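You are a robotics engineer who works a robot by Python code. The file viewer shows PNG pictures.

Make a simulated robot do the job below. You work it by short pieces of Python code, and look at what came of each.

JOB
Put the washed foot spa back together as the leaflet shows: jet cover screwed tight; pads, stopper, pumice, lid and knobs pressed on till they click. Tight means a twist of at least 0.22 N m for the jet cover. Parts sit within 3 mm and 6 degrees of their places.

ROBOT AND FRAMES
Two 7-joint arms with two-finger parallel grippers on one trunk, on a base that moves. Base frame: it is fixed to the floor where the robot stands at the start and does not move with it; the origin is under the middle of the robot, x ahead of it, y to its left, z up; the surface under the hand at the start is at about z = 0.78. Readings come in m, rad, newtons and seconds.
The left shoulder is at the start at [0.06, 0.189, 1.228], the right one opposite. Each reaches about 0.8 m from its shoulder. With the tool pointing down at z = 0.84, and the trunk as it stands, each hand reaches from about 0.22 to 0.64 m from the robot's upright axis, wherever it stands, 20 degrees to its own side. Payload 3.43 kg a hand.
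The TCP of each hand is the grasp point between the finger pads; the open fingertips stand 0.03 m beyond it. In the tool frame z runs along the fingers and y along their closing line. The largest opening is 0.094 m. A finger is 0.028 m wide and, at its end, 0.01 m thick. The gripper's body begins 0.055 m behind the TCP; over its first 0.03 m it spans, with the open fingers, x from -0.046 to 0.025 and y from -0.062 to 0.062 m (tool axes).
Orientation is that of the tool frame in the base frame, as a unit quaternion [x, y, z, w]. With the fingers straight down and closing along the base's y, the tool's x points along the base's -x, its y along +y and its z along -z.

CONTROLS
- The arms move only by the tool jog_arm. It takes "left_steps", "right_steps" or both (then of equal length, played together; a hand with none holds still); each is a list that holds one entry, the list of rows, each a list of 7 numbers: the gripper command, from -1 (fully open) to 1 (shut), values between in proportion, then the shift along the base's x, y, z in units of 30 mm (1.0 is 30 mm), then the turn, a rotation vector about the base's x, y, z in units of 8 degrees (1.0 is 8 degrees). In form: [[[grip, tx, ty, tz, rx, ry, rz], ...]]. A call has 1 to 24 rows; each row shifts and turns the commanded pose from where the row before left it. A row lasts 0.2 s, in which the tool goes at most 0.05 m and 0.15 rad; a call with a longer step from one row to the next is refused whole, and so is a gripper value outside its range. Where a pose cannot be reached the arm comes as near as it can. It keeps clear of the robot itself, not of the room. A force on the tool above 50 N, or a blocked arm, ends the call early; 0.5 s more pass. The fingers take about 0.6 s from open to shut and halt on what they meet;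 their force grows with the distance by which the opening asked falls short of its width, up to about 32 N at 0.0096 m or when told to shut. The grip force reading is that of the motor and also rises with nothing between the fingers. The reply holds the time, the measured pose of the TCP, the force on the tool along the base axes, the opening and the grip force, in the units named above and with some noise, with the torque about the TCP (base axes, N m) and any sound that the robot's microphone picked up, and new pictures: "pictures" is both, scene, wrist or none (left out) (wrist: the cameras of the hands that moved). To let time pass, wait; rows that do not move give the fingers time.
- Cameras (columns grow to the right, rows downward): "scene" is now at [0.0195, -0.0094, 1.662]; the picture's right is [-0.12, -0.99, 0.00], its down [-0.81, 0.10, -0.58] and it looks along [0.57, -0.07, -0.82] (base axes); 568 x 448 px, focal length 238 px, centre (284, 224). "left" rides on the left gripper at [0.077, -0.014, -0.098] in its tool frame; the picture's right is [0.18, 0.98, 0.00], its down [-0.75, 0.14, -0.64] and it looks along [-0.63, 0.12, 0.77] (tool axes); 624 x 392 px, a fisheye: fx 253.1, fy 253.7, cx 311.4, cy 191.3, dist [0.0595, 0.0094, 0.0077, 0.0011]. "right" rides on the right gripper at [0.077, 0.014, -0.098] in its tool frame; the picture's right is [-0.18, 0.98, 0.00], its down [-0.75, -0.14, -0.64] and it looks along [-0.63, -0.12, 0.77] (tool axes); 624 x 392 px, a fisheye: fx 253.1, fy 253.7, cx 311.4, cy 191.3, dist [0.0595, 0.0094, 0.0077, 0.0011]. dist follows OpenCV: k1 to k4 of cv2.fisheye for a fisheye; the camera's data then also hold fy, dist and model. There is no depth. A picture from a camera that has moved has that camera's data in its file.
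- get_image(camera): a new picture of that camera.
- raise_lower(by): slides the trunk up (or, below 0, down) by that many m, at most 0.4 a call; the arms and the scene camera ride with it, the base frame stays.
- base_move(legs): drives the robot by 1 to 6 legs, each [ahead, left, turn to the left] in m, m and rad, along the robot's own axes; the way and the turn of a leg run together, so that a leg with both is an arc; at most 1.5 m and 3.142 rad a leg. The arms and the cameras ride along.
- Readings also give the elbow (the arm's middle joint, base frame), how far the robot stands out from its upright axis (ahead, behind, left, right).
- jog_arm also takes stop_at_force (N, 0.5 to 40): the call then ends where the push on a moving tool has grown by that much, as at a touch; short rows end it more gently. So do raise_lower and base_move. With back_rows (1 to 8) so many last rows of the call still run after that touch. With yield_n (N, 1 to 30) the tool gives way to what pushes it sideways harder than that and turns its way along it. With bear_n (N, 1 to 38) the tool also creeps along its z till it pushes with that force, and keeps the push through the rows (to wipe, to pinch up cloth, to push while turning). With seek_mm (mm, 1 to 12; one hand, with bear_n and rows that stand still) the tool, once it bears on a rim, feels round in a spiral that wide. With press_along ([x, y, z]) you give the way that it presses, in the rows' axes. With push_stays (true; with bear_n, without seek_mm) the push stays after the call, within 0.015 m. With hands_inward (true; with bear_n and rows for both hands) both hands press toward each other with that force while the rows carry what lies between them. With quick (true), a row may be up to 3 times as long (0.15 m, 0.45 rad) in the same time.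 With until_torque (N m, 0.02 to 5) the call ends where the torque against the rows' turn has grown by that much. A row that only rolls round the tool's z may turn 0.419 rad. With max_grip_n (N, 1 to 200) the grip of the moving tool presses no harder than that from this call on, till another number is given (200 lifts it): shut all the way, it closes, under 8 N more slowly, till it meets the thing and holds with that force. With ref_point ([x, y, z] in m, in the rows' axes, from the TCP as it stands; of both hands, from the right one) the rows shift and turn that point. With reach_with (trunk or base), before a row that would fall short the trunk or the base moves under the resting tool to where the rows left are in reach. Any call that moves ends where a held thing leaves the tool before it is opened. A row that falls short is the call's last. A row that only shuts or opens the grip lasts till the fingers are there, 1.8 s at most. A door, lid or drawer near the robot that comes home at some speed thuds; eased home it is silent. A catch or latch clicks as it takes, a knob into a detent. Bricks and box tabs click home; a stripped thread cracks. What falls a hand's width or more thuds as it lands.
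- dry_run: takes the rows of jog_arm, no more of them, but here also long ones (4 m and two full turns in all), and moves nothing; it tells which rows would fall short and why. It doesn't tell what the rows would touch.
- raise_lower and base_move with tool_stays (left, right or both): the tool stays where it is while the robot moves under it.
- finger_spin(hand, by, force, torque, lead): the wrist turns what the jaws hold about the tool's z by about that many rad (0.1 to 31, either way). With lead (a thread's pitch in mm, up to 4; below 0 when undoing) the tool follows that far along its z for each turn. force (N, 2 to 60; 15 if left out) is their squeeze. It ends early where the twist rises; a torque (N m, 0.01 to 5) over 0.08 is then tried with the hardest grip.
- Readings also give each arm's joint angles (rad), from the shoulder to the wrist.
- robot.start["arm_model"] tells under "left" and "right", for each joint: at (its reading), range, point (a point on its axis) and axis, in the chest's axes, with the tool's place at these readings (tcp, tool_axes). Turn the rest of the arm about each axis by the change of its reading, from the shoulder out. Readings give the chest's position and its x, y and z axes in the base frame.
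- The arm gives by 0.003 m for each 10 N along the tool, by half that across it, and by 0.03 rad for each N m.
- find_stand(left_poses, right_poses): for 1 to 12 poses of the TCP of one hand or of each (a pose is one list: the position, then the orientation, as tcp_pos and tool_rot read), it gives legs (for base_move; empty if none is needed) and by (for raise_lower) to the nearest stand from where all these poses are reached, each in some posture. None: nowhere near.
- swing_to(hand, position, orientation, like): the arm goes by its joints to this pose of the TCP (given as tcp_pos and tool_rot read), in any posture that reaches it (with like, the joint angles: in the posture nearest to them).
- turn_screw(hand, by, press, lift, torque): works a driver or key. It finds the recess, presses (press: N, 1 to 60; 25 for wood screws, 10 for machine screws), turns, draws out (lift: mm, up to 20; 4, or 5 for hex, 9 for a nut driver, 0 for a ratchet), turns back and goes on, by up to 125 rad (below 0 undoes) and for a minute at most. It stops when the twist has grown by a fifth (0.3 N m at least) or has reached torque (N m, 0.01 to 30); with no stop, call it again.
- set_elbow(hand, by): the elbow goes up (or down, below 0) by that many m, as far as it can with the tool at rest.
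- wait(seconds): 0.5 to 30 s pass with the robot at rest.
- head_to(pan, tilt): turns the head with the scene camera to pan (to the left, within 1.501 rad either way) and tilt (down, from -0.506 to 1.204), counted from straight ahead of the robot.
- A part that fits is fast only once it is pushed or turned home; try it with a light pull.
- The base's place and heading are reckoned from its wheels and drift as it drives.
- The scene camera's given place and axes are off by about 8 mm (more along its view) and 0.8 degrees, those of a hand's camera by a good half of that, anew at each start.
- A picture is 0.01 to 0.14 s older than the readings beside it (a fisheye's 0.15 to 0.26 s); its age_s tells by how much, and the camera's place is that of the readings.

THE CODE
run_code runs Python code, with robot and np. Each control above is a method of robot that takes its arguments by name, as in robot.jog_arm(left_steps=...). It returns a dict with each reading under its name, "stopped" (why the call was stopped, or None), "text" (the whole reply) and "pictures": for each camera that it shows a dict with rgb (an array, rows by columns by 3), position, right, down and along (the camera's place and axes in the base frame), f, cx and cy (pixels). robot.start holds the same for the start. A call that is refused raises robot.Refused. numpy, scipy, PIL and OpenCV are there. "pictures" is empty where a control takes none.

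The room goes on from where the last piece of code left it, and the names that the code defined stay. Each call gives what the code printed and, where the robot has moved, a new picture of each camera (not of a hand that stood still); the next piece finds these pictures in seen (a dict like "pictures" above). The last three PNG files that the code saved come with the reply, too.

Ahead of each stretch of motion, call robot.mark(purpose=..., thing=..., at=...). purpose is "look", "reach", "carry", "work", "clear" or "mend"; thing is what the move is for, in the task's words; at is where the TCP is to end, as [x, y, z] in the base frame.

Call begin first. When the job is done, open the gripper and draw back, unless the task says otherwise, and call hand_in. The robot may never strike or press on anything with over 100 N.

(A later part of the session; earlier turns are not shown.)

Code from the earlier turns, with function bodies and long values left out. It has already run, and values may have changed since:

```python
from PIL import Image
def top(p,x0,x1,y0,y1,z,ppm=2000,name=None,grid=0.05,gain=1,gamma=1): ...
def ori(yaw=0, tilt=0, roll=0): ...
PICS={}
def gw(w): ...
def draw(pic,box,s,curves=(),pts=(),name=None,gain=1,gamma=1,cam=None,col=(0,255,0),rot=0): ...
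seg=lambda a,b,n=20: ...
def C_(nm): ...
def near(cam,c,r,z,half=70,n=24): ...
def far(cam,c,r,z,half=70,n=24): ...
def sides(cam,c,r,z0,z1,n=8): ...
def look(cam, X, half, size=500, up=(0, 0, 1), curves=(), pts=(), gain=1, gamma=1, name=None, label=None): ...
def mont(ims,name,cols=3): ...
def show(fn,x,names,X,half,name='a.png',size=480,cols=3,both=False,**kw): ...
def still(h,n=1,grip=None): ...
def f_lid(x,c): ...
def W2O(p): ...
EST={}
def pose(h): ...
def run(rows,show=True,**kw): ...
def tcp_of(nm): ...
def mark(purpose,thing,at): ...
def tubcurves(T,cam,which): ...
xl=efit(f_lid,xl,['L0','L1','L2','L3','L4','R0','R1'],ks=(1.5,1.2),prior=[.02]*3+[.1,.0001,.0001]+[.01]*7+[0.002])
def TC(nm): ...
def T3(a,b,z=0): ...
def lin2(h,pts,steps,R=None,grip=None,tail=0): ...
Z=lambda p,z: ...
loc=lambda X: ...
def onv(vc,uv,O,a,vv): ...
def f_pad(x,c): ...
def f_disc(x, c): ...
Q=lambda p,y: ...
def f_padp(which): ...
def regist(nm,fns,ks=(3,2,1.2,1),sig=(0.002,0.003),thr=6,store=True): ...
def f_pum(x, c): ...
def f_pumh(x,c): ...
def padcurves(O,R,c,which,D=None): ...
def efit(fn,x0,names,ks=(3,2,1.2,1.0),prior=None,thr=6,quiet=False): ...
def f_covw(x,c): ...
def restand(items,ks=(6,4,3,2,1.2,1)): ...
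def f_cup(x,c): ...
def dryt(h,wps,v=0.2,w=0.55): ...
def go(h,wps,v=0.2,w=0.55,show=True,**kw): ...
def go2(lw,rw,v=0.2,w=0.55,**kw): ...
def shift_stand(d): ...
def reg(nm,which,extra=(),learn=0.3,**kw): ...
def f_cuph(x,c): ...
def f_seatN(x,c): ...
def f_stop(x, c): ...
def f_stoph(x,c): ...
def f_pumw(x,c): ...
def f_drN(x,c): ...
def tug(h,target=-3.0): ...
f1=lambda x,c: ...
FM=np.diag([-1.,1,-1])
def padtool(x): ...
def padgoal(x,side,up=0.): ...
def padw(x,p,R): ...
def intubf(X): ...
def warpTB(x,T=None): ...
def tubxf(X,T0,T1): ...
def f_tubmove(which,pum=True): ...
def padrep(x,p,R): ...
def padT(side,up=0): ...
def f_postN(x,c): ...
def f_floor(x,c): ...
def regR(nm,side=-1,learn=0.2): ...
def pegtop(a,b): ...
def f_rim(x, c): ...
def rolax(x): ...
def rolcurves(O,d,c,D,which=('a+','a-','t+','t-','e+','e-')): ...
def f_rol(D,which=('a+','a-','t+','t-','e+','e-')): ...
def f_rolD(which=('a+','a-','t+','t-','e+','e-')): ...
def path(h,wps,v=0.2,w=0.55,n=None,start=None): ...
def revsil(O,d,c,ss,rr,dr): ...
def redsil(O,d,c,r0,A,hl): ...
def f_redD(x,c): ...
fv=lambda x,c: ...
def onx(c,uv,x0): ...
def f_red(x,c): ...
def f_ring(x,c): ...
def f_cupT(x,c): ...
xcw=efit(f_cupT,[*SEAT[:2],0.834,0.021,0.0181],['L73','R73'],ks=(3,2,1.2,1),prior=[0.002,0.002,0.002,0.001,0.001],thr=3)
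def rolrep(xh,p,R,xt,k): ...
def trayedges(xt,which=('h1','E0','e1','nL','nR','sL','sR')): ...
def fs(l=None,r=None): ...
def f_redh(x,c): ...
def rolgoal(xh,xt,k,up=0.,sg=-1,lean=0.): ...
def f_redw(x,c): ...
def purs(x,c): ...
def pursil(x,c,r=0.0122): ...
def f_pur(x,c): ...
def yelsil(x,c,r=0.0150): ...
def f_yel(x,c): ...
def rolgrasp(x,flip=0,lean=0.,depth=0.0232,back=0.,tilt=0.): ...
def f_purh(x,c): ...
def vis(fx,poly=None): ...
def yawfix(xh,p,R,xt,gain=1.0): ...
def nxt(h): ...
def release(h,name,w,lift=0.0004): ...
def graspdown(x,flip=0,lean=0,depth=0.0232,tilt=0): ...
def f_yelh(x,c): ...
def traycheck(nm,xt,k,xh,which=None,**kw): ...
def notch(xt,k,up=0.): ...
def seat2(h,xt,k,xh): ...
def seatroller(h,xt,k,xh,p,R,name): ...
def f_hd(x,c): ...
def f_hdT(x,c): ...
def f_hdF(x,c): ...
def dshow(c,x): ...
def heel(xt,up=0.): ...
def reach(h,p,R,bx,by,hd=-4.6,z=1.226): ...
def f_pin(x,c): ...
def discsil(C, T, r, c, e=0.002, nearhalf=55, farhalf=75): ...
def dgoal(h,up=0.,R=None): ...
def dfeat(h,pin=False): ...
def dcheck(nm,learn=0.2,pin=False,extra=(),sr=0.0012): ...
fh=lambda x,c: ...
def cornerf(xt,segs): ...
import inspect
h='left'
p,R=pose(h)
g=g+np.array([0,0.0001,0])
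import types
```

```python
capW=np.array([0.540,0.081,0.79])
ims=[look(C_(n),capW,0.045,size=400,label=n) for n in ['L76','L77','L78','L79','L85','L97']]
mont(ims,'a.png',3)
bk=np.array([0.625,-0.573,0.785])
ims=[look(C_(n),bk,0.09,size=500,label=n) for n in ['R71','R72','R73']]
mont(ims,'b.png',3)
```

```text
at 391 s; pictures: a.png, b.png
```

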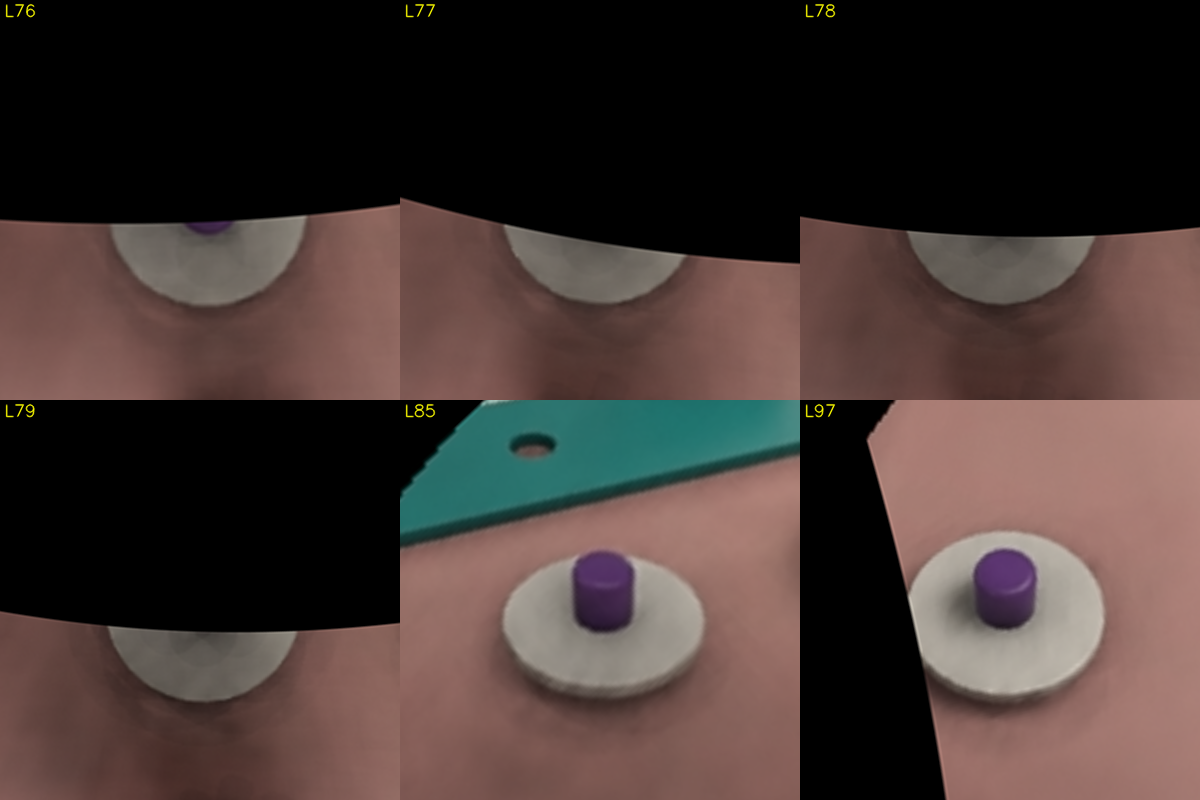

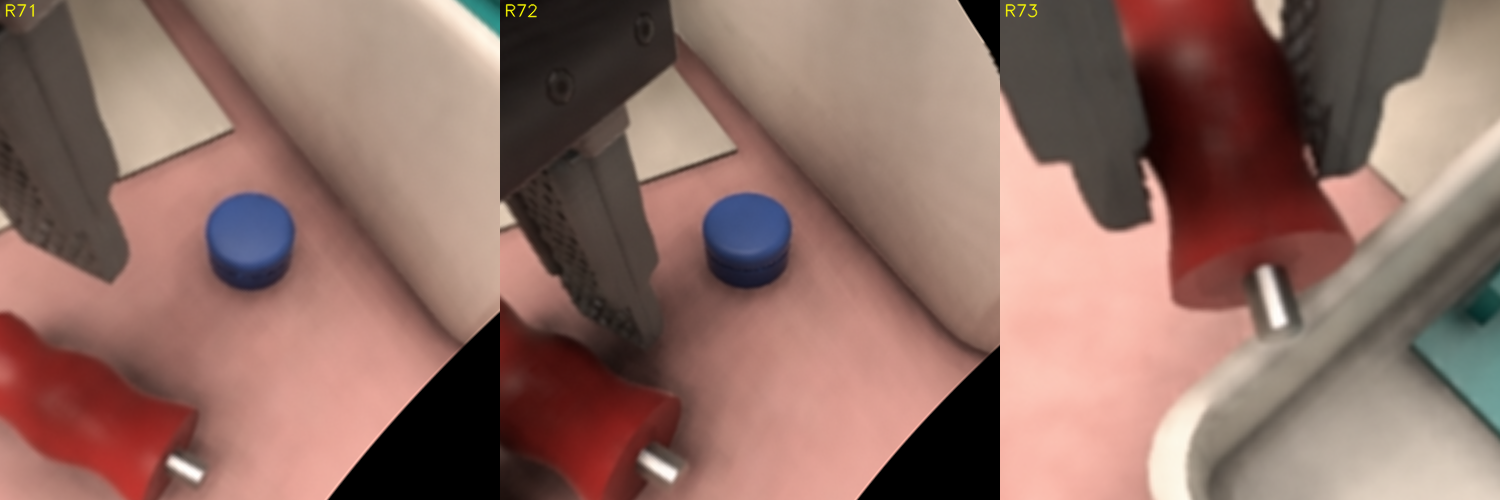

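```python
def f_cap(x,c): # x,y,zdisc,R,zknob,r,thick
    return [far(c,x,x[3],x[2],88,30),near(c,x,x[3],x[2]-x[6],75,24),far(c,x,x[5]-0.0003,x[4],75,12),near(c,x,x[5],x[2],65,10),*sides(c,x,x[5],x[2]+0.002,x[4]-0.002,5)]
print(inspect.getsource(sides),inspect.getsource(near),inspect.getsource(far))
xcap=efit(f_cap,[0.540,0.081,0.785,0.0225,0.798,0.0068,0.003],['L85','L97'],ks=(4,3,2,1.2,1),prior=[.01,.01,.005,.003,.005,.002,.001])
show(f_cap,xcap,['L85','L97','L76'],xcap[:3],0.04,'a.png',450)
def f_kn(x,c): # x,y,ztop,r,zbottom
    return [far(c,x,x[3]-0.0003,x[2],80,20),near(c,x,x[3]-0.0003,x[4],75,20),*sides(c,x,x[3],x[4]+0.003,x[2]-0.003,6)]
xbk=efit(f_kn,[0.625,-0.573,0.795,0.0155,0.776],['R71','R72'],ks=(6,4,3,2,1.2,1),prior=[.01,.01,.01,.003,.0003])
show(f_kn,xbk,['R71','R72'],xbk[:3],0.04,'b.png',450)
print(intubf(xbk[:3]))
```

```text
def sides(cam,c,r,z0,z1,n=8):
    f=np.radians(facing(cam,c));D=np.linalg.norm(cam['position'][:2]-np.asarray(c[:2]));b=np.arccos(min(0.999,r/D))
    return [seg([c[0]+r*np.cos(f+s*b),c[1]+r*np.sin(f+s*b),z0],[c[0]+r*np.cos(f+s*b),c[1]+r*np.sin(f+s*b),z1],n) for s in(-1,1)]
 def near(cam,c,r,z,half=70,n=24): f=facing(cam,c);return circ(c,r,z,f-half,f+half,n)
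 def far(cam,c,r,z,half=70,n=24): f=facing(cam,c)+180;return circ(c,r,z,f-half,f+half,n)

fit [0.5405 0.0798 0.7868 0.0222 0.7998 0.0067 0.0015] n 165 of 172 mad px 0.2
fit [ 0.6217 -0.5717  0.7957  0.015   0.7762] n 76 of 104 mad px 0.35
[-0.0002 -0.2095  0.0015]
at 391 s; pictures: a.png, b.png
```

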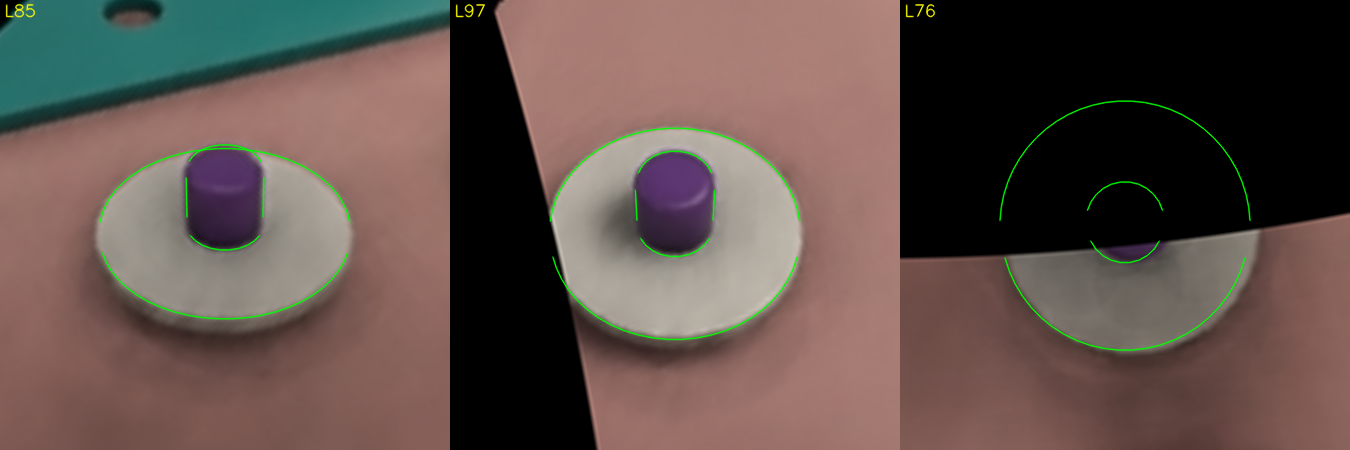

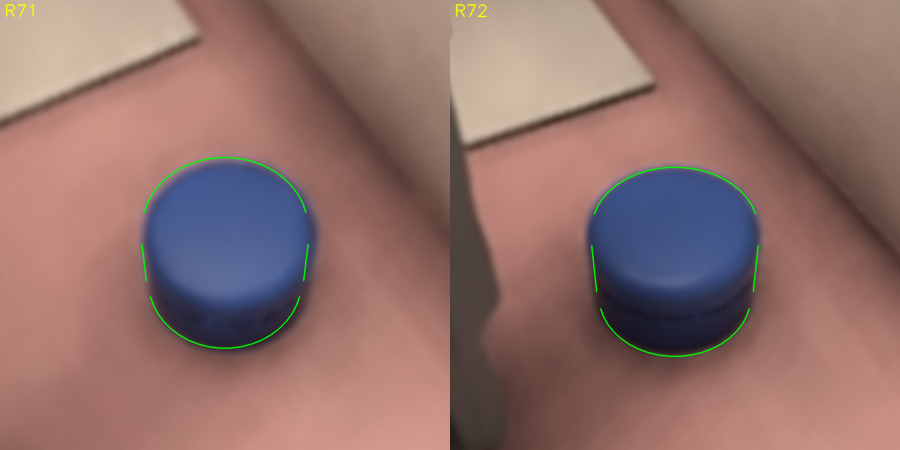

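```python
a=np.hstack([PICS[n]['rgb'] for n in ['R71','R72']]);b=np.hstack([PICS[n]['rgb'] for n in ['R69','R73']])
Image.fromarray(np.vstack([a,b])).resize((1872,1176),Image.LANCZOS).save('a.png')
for n in ['R69','R71','R72','R73']: print(n,tcp_of(n)[0],tcp_of(n)[1].apply([1,0,0]))
top(C_('R71'),0.48,0.72,-0.72,-0.48,0.776,ppm=3500,name='b.png',grid=0.02)
```

```text
Traceback (most recent call last):
  File "code208", line 2, in <module>
    Image.fromarray(np.vstack([a,b])).resize((1872,1176),Image.LANCZOS).save('a.png')
    ~~~~~~~~~~~~~~~^^^^^^^^^^^^^^^^^^
TypeError: Cannot handle this data type: (1, 1, 3), <f4
at 391 s; pictures: none, as the robot has not moved
```

```python
Image.fromarray(np.clip(np.vstack([a,b]),0,255).astype(np.uint8)).resize((1872,1176),Image.LANCZOS).save('a.png')
for n in ['R69','R71','R72','R73']: print(n,tcp_of(n)[0],tcp_of(n)[1].apply([1,0,0]))
_=top(C_('R71'),0.48,0.72,-0.72,-0.48,0.776,ppm=3500,name='b.png',grid=0.02)
```

```text
R69 [ 0.5149 -0.4135  0.8399] [-0.9978  0.0665 -0.0001]
R71 [ 0.6389 -0.6535  0.8713] [ 0.8813  0.4725 -0.007 ]
R72 [ 0.6417 -0.6505  0.8182] [0.876  0.4823 0.0045]
R73 [ 0.6481 -0.5594  0.942 ] [ 0.5038  0.8638 -0.0046]
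at 391 s; pictures: a.png, b.png
```

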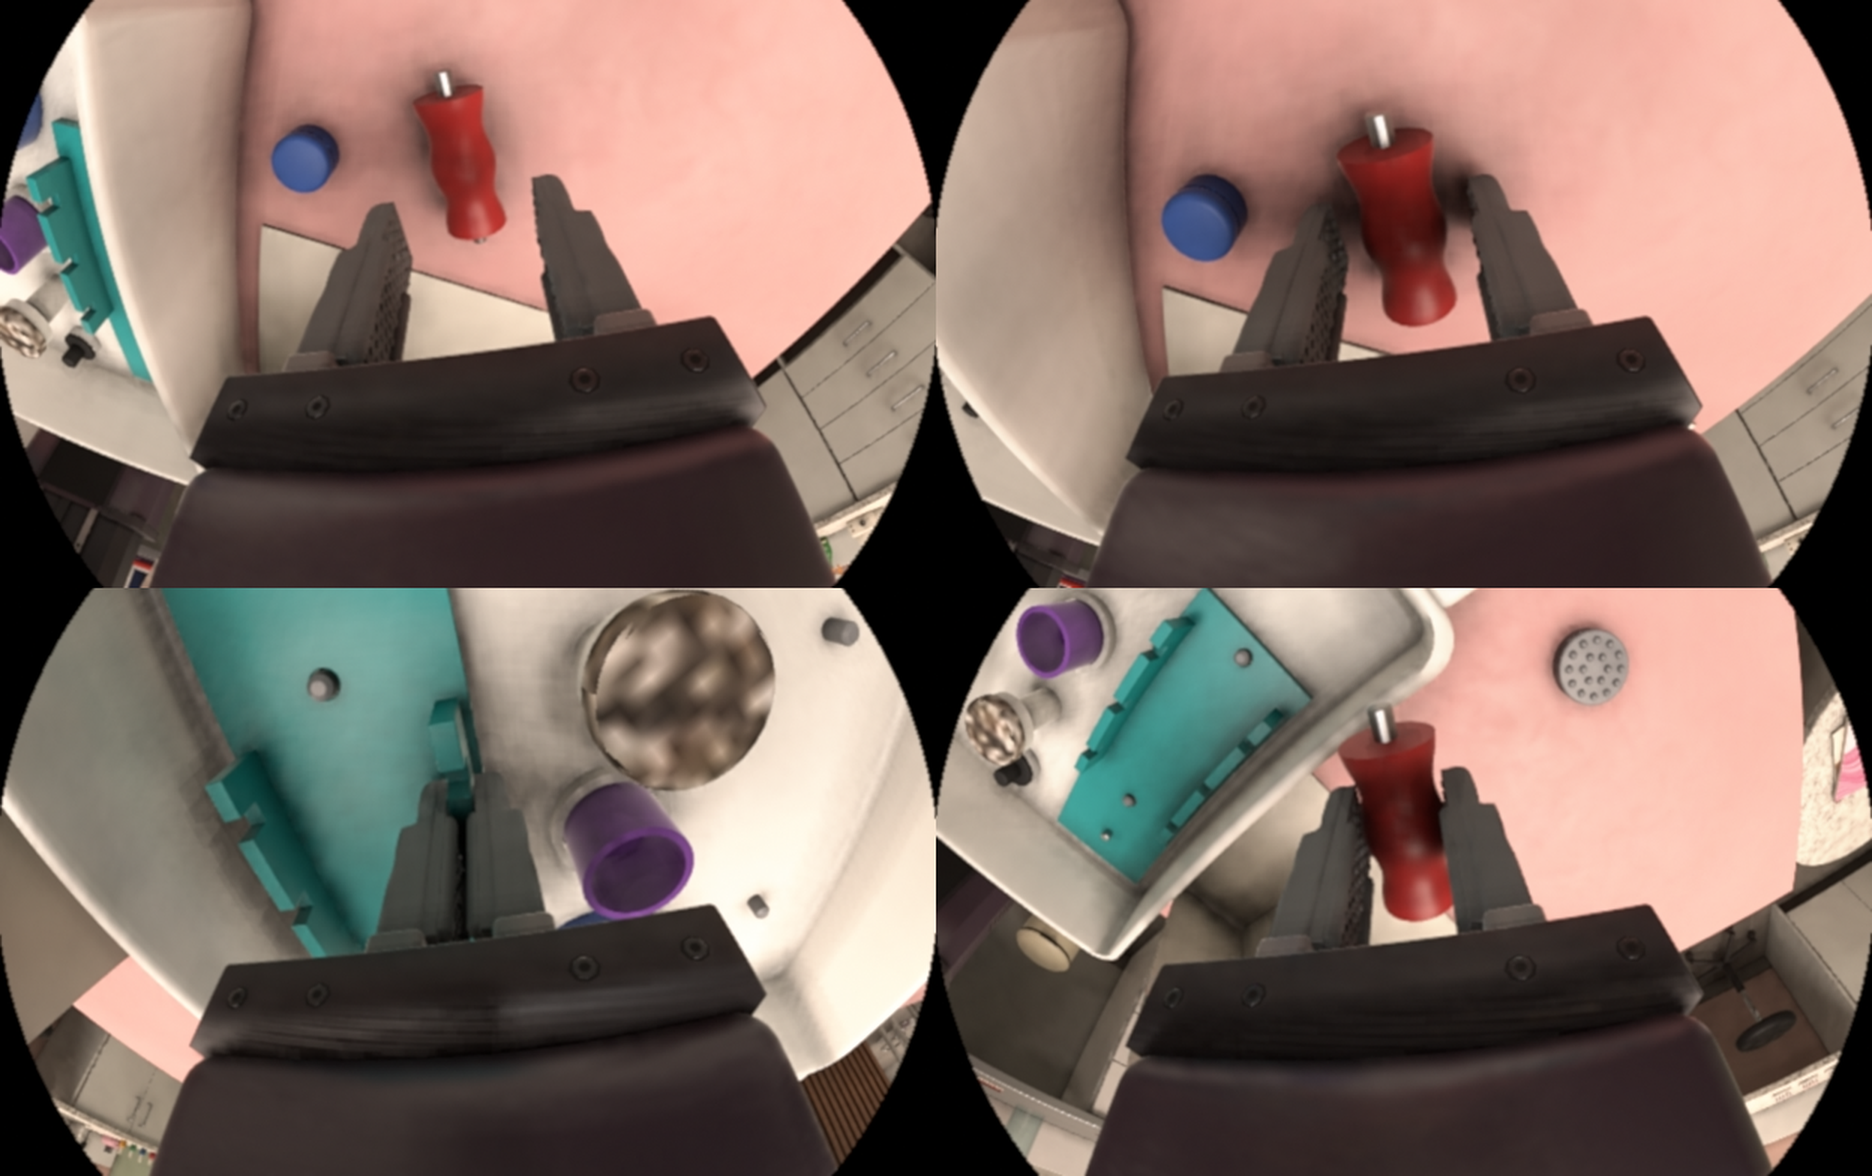

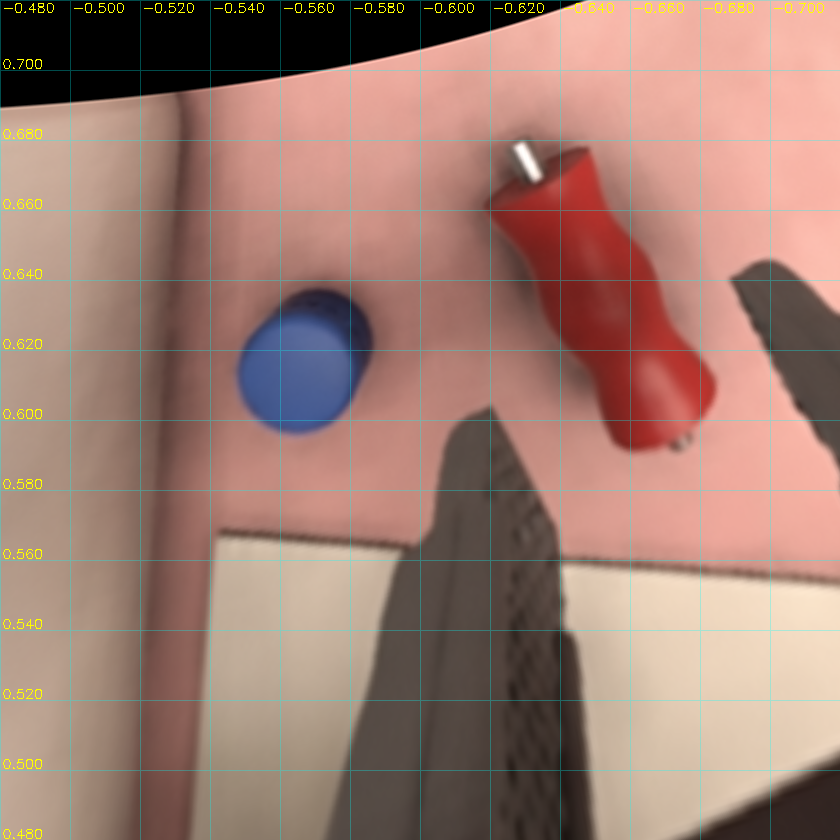

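```python
pl,Rl=pose('left');pr,Rr=pose('right')
gc=np.array([xcap[0],xcap[1],0.833])+ori(-90).apply([-0.002,-0.0007,0])*[1,1,0]
gk=np.array([xbk[0],xbk[1],0.927])+ori(-94).apply([-0.002,0,0])*[1,1,0]
lw=[(Z(pl,0.87),ori(-165),None,0.1),(np.array([0.428,-0.247,0.94]),ori(-165),None),(np.array([0.47,-0.13,0.94]),ori(-135),gw(0.034)),(Z(gc,0.885)+[-0.005,-0.015,0],ori(-90),None),(gc,ori(-90),None,0.1)]
rw=[(Z(pr,0.87),ori(-140),None,0.1),(np.array([0.42,-0.442,0.94]),ori(-140),None),(np.array([0.61,-0.45,0.945]),ori(-105),gw(0.05)),(Z(gk,0.935)+[0.002,0.02,0],ori(-94),None),(gk,ori(-94),None,0.1)]
print(len(path('left',lw)),len(path('right',rw)))
print(dryt('left',lw)[:300]);print(dryt('right',rw)[:300])
for h,wp in(('left',lw),('right',rw)):
    rows=np.array(path(h,wp,n=24));P_=pose(h)[0]+np.cumsum(rows[:,1:4],0)*0.03
    print(np.c_[rows[:,0],P_,np.cumsum(rows[:,6])*8].round(3))
```

```text
20 15
every row is in reach
every row is in reach
[[-0.255  0.417 -0.248  0.844  0.01 ]
 [-0.255  0.417 -0.248  0.854  0.039]
 [-0.255  0.419 -0.248  0.875  0.071]
 [-0.255  0.422 -0.248  0.902  0.094]
 [-0.255  0.428 -0.242  0.927  1.333]
 [-0.255  0.434 -0.229  0.939  4.683]
 [-0.255  0.442 -0.209  0.94   9.745]
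 [ 0.277  0.449 -0.189  0.94  14.967]
 [ 0.277  0.456 -0.169  0.94  20.189]
 [ 0.277  0.463 -0.148  0.94  25.411]
 [ 0.277  0.471 -0.127  0.938 30.632]
 [ 0.277  0.478 -0.105  0.933 35.854]
 [ 0.277  0.486 -0.083  0.927 41.076]
 [ 0.277  0.493 -0.061  0.92  46.298]
 [ 0.277  0.501 -0.038  0.914 51.52 ]
 [ 0.277  0.508 -0.016  0.907 56.742]
 [ 0.277  0.516  0.007  0.901 61.963]
 [ 0.277  0.523  0.029  0.895 67.185]
 [ 0.277  0.53   0.049  0.887 71.854]
 [ 0.277  0.535  0.063  0.876 74.492]
 [ 0.277  0.537  0.07   0.861 75.086]
 [ 0.277  0.539  0.074  0.846 75.086]
 [ 0.277  0.539  0.077  0.836 75.086]
 [ 0.277  0.54   0.078  0.833 75.086]]
[[-0.255  0.406 -0.449  0.842 -0.031]
 [-0.255  0.406 -0.449  0.847 -0.117]
 [-0.255  0.407 -0.449  0.857 -0.251]
 [-0.255  0.408 -0.448  0.873 -0.378]
 [-0.255  0.411 -0.447  0.892 -0.452]
 [-0.255  0.416 -0.445  0.913 -0.256]
 [-0.255  0.426 -0.443  0.929  1.004]
 [-0.255  0.441 -0.443  0.939  3.395]
 [-0.255  0.46  -0.444  0.941  6.886]
 [-0.064  0.481 -0.445  0.942 10.708]
 [-0.064  0.501 -0.445  0.942 14.529]
 [-0.064  0.522 -0.446  0.943 18.35 ]
 [-0.064  0.543 -0.447  0.943 22.172]
 [-0.064  0.564 -0.448  0.944 25.993]
 [-0.064  0.584 -0.45   0.944 29.775]
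 [-0.064  0.6   -0.457  0.944 33.234]
 [-0.064  0.61  -0.471  0.943 36.312]
 [-0.064  0.616 -0.492  0.941 39.013]
 [-0.064  0.619 -0.516  0.939 41.545]
 [-0.064  0.621 -0.538  0.936 43.616]
 [-0.064  0.622 -0.555  0.933 44.935]
 [-0.064  0.622 -0.567  0.93  45.504]
 [-0.064  0.622 -0.572  0.928 45.529]
 [-0.064  0.622 -0.574  0.927 45.529]]
at 391 s; pictures: scene
```

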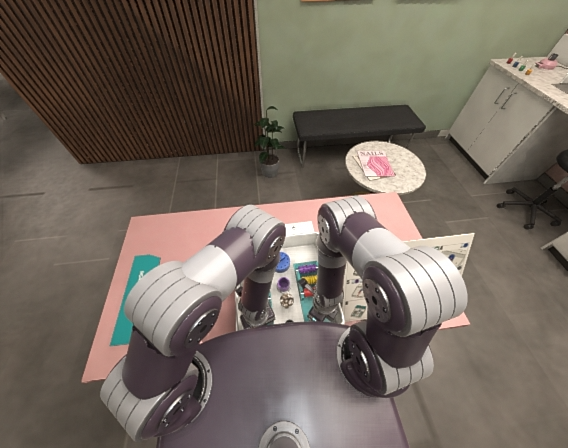

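```python
mark('reach','white cap (left hand), blue knob (right hand)',gc)
r=go2(lw,rw)
nl=nxt('left');nr=nxt('right');print(nl,nr)
print(tcp_of(nl)[0],tcp_of(nr)[0],gc,gk)
```

```text
time_s: 396.6 | left_tcp_pos: [0.5415, 0.0784, 0.8316] | left_tool_rot: [0.704, 0.711, 0.0, 0.002] | left_force: [0.2, 0.0, 0.0] | left_wrist_torque: [0.0, -0.02, -0.01] | left_gripper_width: 0.0345 | left_finger_force: 0.0 | left_joint angles: [0.641, 0.784, 0.798, 1.524, 0.12, 0.035, -2.248] | right_tcp_pos: [0.6272, -0.5704, 0.9271] | right_tool_rot: [0.73, 0.683, 0.002, -0.001] | right_force: [0.2, -0.2, 0.5] | right_wrist_torque: [0.02, -0.01, -0.03] | right_gripper_width: 0.0499 | right_finger_force: 0.1 | right_joint angles: [0.194, 0.759, 0.421, 1.604, 0.014, 0.354, 1.356] | stops so far: 1, the hardest at 65 N
L124 R125
[0.5418 0.0773 0.8319] [ 0.6219 -0.5727  0.927 ] [0.5398 0.0778 0.833 ] [ 0.6216 -0.5737  0.927 ]
at 397 s; pictures: scene, right, left
```

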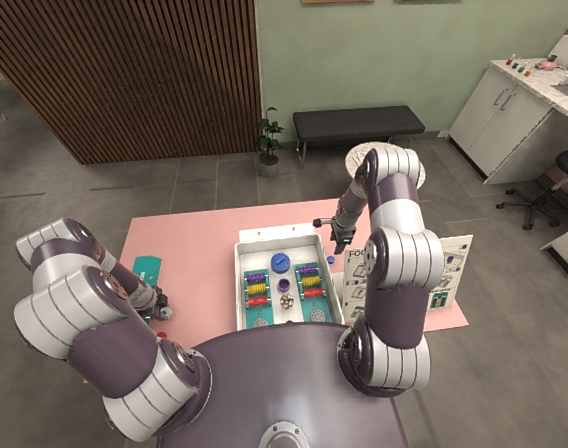

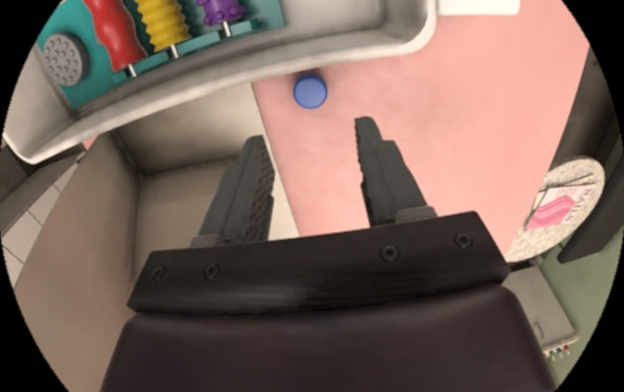

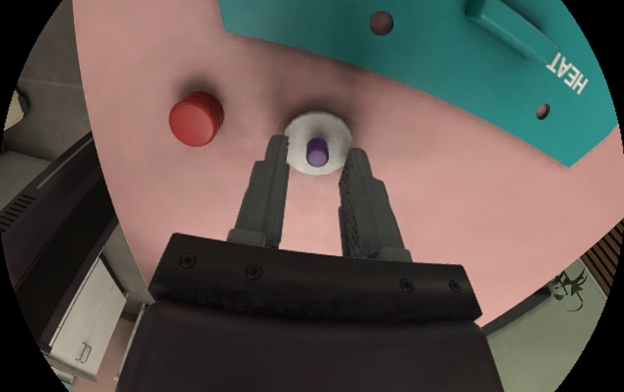

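```python
xc2=efit(f_cap,xcap,[nl],ks=(6,4,3,2,1.2,1),prior=[.01,.01,.002,.0003,.002,.0003,.0005])
print('cap',xcap,xc2)
xrk=efit(f_kn,[0.461,0.088,0.7957,0.015,0.776],[nl],ks=(8,6,4,3,2,1.2,1),prior=[.01,.01,.005,.002,.0003])
xl2=efit(f_lid,xl,[nl],ks=(6,4,3,2,1.2,1),prior=[.01,.01,.001,.03,.002,.002]+[1e-5]*(len(xl)-6));print(xl)
xb2=efit(f_kn,xbk,[nr],ks=(6,4,3,2,1.2,1),prior=[.01,.01,.002,.0005,.0003])
cl=C_(nl);cr=C_(nr)
i1=draw(PICS[nl],(100,0,624,230),3,f_cap(xc2,cl)+f_kn(xrk,cl)+f_lid(xl2,cl),cam=cl,name='a.png')
rim=[seg(T3(-0.25,b,0.877-0.7942),T3(0.06,b,0.877-0.7942),40) for b in(-0.161,-0.17)]
i2=draw(PICS[nr],(0,0,524,230),3,f_kn(xb2,cr)+rim,cam=cr,name='b.png')
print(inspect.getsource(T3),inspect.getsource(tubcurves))
```

```text
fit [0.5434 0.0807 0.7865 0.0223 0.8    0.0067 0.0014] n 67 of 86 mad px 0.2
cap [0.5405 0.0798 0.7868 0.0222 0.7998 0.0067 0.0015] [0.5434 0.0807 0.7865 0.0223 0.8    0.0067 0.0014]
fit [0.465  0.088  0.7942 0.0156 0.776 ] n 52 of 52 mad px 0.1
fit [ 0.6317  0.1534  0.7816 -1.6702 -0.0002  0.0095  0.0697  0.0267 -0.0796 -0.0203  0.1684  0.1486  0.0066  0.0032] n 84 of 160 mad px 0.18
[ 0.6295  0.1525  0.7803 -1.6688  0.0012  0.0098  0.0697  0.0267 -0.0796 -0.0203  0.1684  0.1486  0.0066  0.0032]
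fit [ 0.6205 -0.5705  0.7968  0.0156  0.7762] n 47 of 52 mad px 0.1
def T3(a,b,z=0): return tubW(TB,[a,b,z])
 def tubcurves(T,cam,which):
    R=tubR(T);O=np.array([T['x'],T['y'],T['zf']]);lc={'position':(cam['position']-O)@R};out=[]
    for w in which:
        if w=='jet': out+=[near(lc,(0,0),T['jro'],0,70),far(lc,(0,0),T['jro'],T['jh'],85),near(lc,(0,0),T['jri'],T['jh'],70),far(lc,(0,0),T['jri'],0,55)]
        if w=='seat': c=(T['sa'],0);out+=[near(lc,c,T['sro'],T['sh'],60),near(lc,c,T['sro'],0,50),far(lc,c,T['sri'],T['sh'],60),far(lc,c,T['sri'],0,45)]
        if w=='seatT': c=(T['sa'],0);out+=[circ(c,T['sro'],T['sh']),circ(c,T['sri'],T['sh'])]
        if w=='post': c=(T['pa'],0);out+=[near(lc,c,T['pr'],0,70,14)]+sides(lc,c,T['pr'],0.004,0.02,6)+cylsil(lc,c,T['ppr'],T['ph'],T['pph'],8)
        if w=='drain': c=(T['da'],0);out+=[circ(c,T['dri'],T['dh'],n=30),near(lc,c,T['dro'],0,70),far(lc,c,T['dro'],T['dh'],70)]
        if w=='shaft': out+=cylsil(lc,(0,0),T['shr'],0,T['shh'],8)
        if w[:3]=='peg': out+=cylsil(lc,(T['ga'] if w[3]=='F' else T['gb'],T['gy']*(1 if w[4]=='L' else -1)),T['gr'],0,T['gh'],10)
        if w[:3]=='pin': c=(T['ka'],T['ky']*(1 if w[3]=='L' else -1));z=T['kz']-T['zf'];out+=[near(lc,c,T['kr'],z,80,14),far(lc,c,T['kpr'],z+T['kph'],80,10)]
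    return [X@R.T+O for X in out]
at 397 s; pictures: a.png, b.png
```

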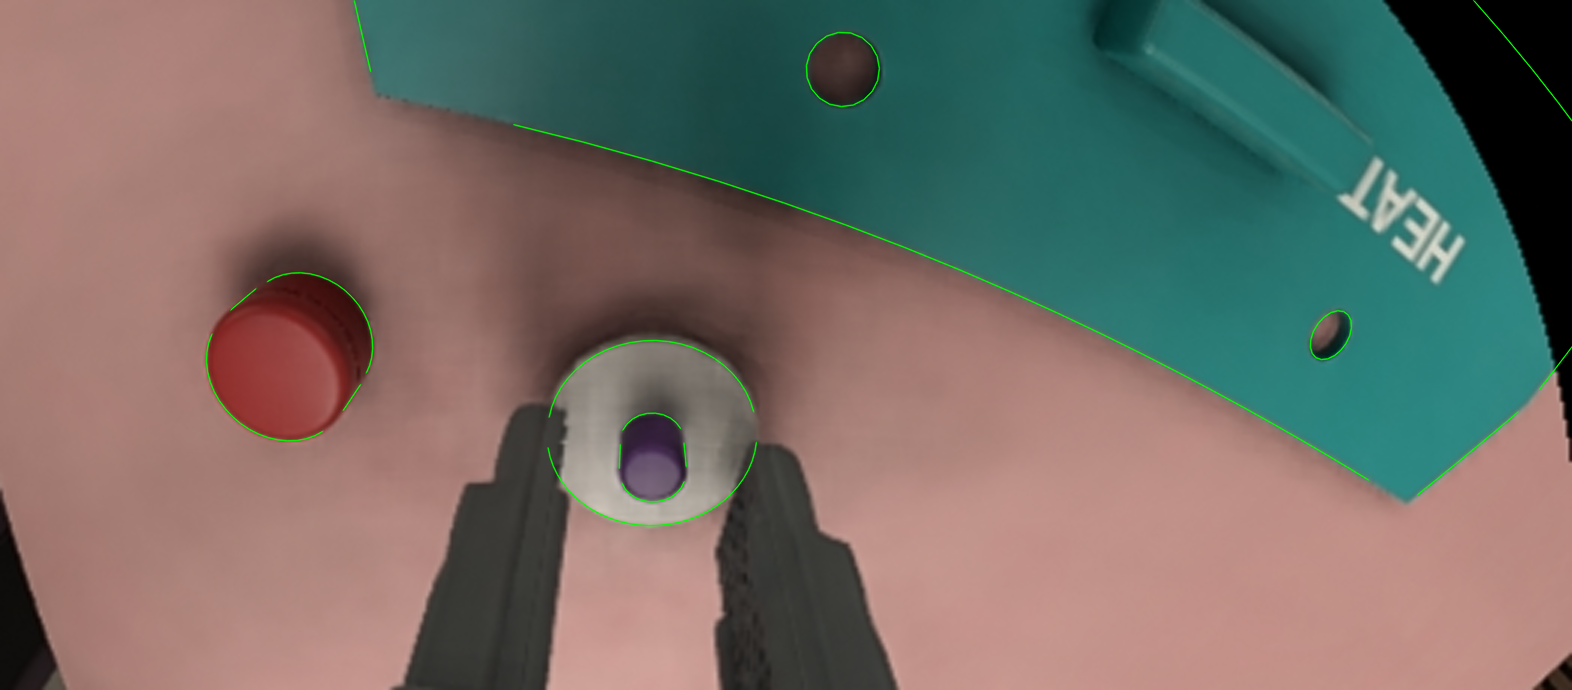

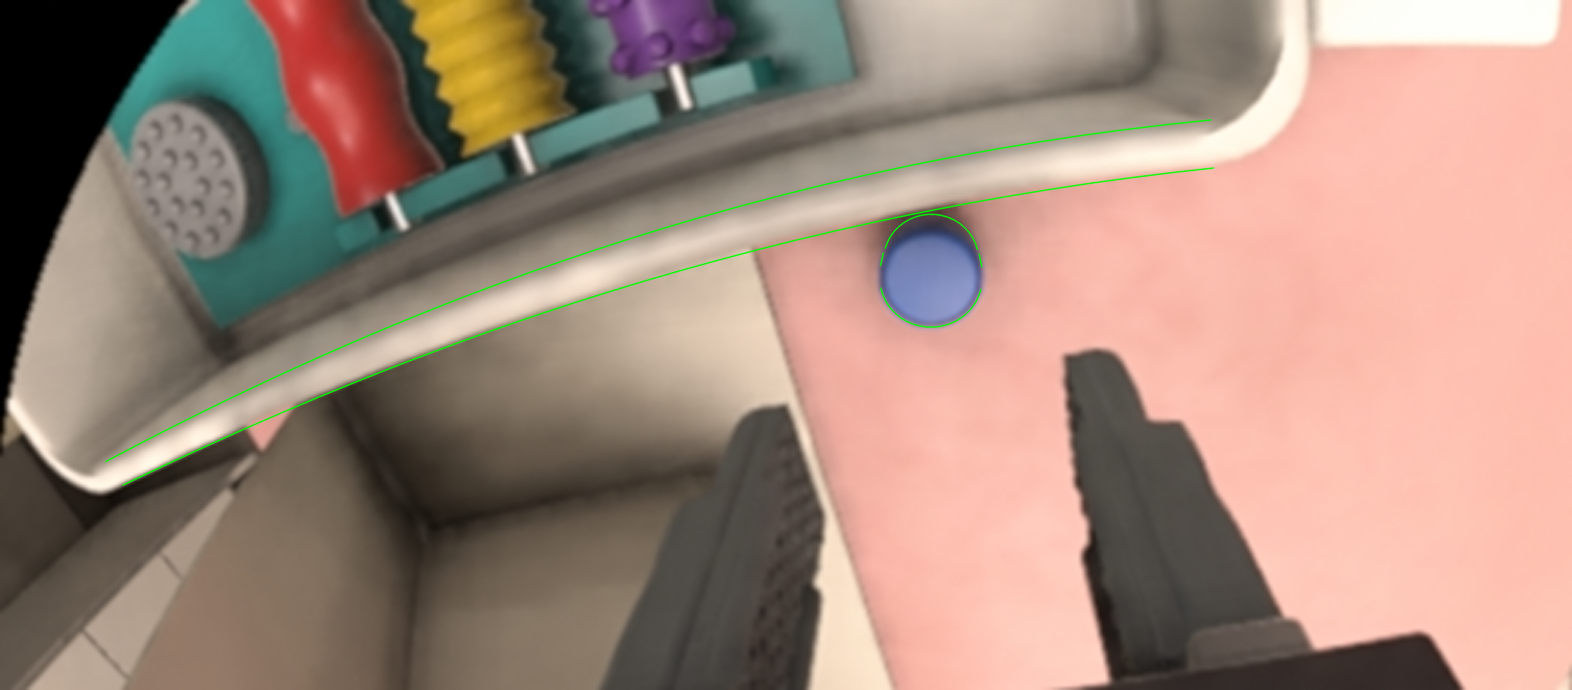

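```python
EST['left']=tcp_of(nl);EST['right']=tcp_of(nr)
gc=np.array([xc2[0],xc2[1],0.8222])+ori(-90).apply([-0.002,-0.0007,0])*[1,1,0]
gk=np.array([xb2[0],xb2[1],0.8140])+ori(-94).apply([-0.002,0,0])*[1,1,0]
mark('reach','white cap (left hand), blue knob (right hand)',gc)
rr_=path('right',[(Z(gk,0.828),ori(-94),None)],v=0.12)
ll_=path('left',[(Z(gc,0.828),ori(-90),None)],n=len(rr_))
r=run({'left':ll_,'right':rr_})
print(pose('left')[0],gc,pose('right')[0],gk)
ll_=lin2('left',[gc],[0.002]);rr_=lin2('right',[gk],[0.004]);n=max(len(ll_),len(rr_))
r=run({'left':ll_+still('left',n-len(ll_)),'right':rr_+still('right',n-len(rr_))},stop_at_force=7)
nl=nxt('left');nr=nxt('right');print(nl,nr,pose('left')[0],pose('right')[0])
xc3=efit(f_cap,xc2,[nl],ks=(4,3,2,1.2,1),prior=[.01,.01,.002,.0003,.002,.0003,.0005]);p,R=tcp_of(nl);print('cap knob foot in tool',R.inv().apply(xc3[:3]-p))
```

```text
time_s: 398.5 | left_tcp_pos: [0.5418, 0.0812, 0.829] | left_tool_rot: [0.704, 0.71, 0.0, -0.001] | left_force: [-0.1, -1.0, -0.3] | left_wrist_torque: [0.04, 0.0, 0.03] | left_gripper_width: 0.0345 | left_finger_force: 0.0 | left_joint angles: [0.639, 0.794, 0.784, 1.522, -0.047, 0.042, -2.079] | right_tcp_pos: [0.6254, -0.5695, 0.8281] | right_tool_rot: [0.727, 0.686, 0.0, 0.004] | right_force: [0.9, 0.1, 1.5] | right_wrist_torque: [-0.03, -0.02, 0.0] | right_gripper_width: 0.0499 | right_finger_force: 0.1 | right_joint angles: [0.19, 1.037, 0.442, 1.435, -0.017, 0.222, 1.381] | stops so far: 1, the hardest at 65 N
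[0.5427 0.0791 0.8284] [0.5427 0.0787 0.8222] [ 0.6197 -0.5721  0.8281] [ 0.6203 -0.5725  0.814 ]
time_s: 399.8 | left_tcp_pos: [0.5409, 0.0791, 0.8219] | left_tool_rot: [0.704, 0.71, 0.0, -0.002] | left_force: [0.2, -0.3, -0.1] | left_wrist_torque: [-0.01, 0.03, 0.01] | left_gripper_width: 0.0345 | left_finger_force: 0.0 | left_joint angles: [0.634, 0.805, 0.808, 1.492, -0.091, 0.037, -2.028] | right_tcp_pos: [0.6263, -0.571, 0.8132] | right_tool_rot: [0.727, 0.686, 0.0, 0.004] | right_force: [0.3, 0.0, 0.6] | right_wrist_torque: [0.02, 0.01, 0.01] | right_gripper_width: 0.0499 | right_finger_force: 0.0 | right_joint angles: [0.19, 1.082, 0.442, 1.398, -0.019, 0.211, 1.382] | stops so far: 1, the hardest at 65 N
L126 R127 [0.5424 0.0778 0.8222] [ 0.621  -0.5723  0.8132]
fit [0.5423 0.0814 0.7864 0.0222 0.7996 0.0067 0.0016] n 62 of 86 mad px 0.18
cap knob foot in tool [ 0.0035 -0.      0.0358]
at 400 s; pictures: scene, right, left
```

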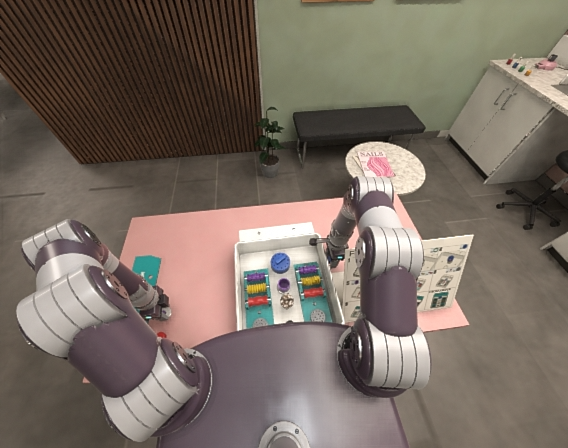

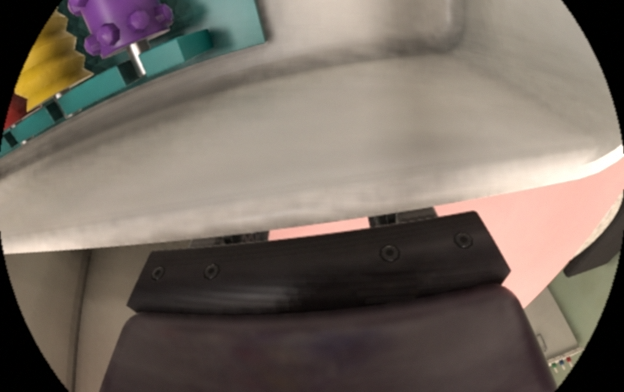

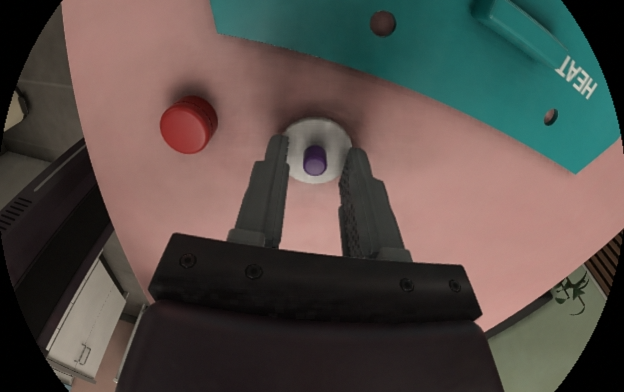

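```python
r=run({'left':still('left',3,1.0),'right':still('right',3,1.0)},max_grip_n=25)
nl=nxt('left');print(nl)
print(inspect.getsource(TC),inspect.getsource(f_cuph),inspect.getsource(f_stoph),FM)
```

```text
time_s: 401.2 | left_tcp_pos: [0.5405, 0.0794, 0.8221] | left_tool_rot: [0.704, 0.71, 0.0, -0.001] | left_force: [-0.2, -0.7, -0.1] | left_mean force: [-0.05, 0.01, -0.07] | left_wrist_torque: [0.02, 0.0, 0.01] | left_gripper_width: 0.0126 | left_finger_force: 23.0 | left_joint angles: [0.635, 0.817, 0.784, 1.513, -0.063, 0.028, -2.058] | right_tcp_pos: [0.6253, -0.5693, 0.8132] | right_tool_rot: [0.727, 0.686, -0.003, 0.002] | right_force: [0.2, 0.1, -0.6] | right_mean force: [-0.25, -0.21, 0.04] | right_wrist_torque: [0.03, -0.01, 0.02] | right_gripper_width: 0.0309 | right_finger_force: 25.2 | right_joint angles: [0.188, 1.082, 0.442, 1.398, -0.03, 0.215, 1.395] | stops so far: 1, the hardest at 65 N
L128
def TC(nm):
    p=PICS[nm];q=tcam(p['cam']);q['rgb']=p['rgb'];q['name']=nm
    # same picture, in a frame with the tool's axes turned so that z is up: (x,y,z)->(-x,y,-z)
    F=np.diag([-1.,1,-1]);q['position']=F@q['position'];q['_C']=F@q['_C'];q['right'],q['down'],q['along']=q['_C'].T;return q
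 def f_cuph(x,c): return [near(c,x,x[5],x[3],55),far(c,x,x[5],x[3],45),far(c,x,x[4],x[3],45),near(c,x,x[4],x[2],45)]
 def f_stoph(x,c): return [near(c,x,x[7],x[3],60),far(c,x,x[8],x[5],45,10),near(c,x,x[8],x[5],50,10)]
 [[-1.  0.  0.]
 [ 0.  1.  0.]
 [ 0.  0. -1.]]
at 401 s; pictures: scene, right, left
```

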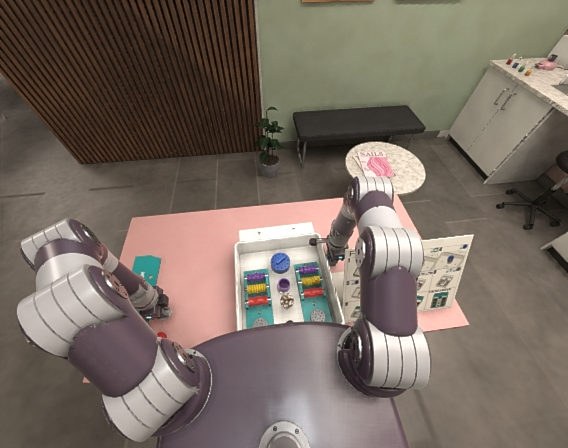

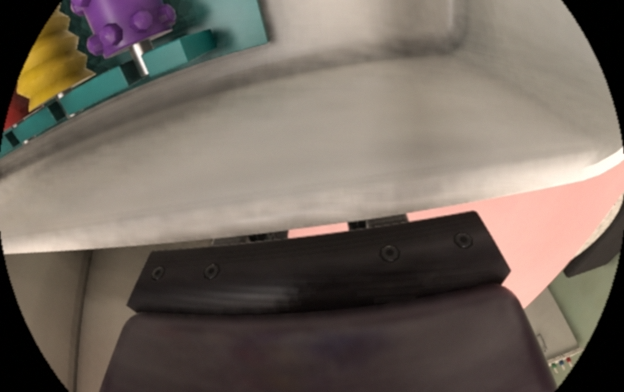

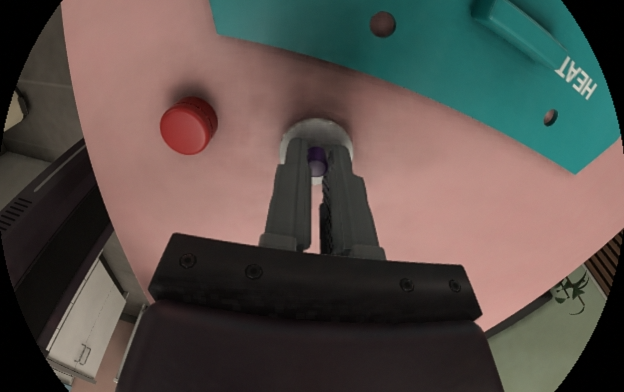

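```python
def f_caph(x,c): return [near(c,x,x[3],x[2]-x[6],80,30),near(c,x,x[5],x[2],35,8)]
xch=efit(f_caph,[-0.0035,0.0007,-0.0358,0.0222,-0.0226,0.0067,0.0016],[TC(nl)],ks=(3,2,1.2,1),prior=[.003,.003,.0002,.0001,.0002,.0001,.0001])
draw(PICS[nl],(240,90,400,200),7,f_caph(xch,TC(nl)),cam=TC(nl),name='a.png')
def capgoal(up=0.,R=None): R=R or ori(-90);return np.array([xcw[0],xcw[1],xcw[2]+0.0035+up])-R.apply(FM@xch[:3])
print(xcw,capgoal())
pl=pose('left')[0];pr=pose('right')[0];g=capgoal(0.007+0.009)
lw=[(Z(pl,0.87),ori(-90),None,0.15),(np.array([0.54,-0.09,0.95]),ori(-90),None),(np.array([0.542,-0.29,0.945]),ori(-90),None),(Z(g,0.915)+[0,0.004,0],ori(-90),None),(g,ori(-90),None,0.08)]
rw=[(Z(pr,0.86)+[0.002,-0.003,0],ori(-94),None,0.12),(np.array([0.635,-0.583,0.945]),ori(-94),None),(np.array([0.76,-0.62,0.955]),ori(-10),None)]
print(dryt('left',lw)[:300]);print(dryt('right',rw)[:300])
for h,wp in(('left',lw),('right',rw)):
    rows=np.array(path(h,wp,n=18));P_=pose(h)[0]+np.cumsum(rows[:,1:4],0)*0.03
    print(len(path(h,wp)));print(np.c_[rows[:,0],P_,np.cumsum(rows[:,6])*8].round(3))
```

```text
fit [-0.0043  0.0004 -0.0358  0.0222 -0.0226  0.0067  0.0016] n 26 of 38 mad px 0.15
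[ 0.5419 -0.356   0.8335  0.0217  0.0183] [ 0.5415 -0.3603  0.8728]
every row is in reach
every row is in reach
17
[[ 1.     0.542  0.078  0.829  0.01 ]
 [ 1.     0.542  0.077  0.848  0.039]
 [ 1.     0.542  0.065  0.871  0.065]
 [ 1.     0.542  0.037  0.889  0.073]
 [ 1.     0.541  0.004  0.905  0.073]
 [ 1.     0.541 -0.03   0.921  0.073]
 [ 1.     0.54  -0.063  0.937  0.073]
 [ 1.     0.54  -0.098  0.947  0.073]
 [ 1.     0.54  -0.135  0.949  0.073]
 [ 1.     0.541 -0.172  0.948  0.073]
 [ 1.     0.541 -0.209  0.947  0.073]
 [ 1.     0.542 -0.246  0.946  0.073]
 [ 1.     0.542 -0.283  0.942  0.073]
 [ 1.     0.542 -0.318  0.932  0.073]
 [ 1.     0.542 -0.345  0.917  0.073]
 [ 1.     0.541 -0.358  0.902  0.073]
 [ 1.     0.541 -0.36   0.892  0.073]
 [ 1.     0.541 -0.36   0.889  0.073]]
20
[[ 1.     0.621 -0.572  0.82  -0.011]
 [ 1.     0.622 -0.574  0.841 -0.044]
 [ 1.     0.625 -0.576  0.873 -0.07 ]
 [ 1.     0.63  -0.58   0.913  0.009]
 [ 1.     0.638 -0.584  0.94   2.571]
 [ 1.     0.648 -0.587  0.946  8.542]
 [ 1.     0.658 -0.59   0.947 15.349]
 [ 1.     0.668 -0.593  0.948 22.156]
 [ 1.     0.678 -0.596  0.948 28.963]
 [ 1.     0.688 -0.599  0.949 35.77 ]
 [ 1.     0.698 -0.602  0.95  42.577]
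 [ 1.     0.709 -0.605  0.951 49.385]
 [ 1.     0.719 -0.608  0.952 56.192]
 [ 1.     0.729 -0.611  0.953 62.999]
 [ 1.     0.739 -0.614  0.953 69.806]
 [ 1.     0.749 -0.617  0.954 76.613]
 [ 1.     0.757 -0.619  0.955 82.048]
 [ 1.     0.76  -0.62   0.955 83.925]]
at 401 s; pictures: scene, a.png
```

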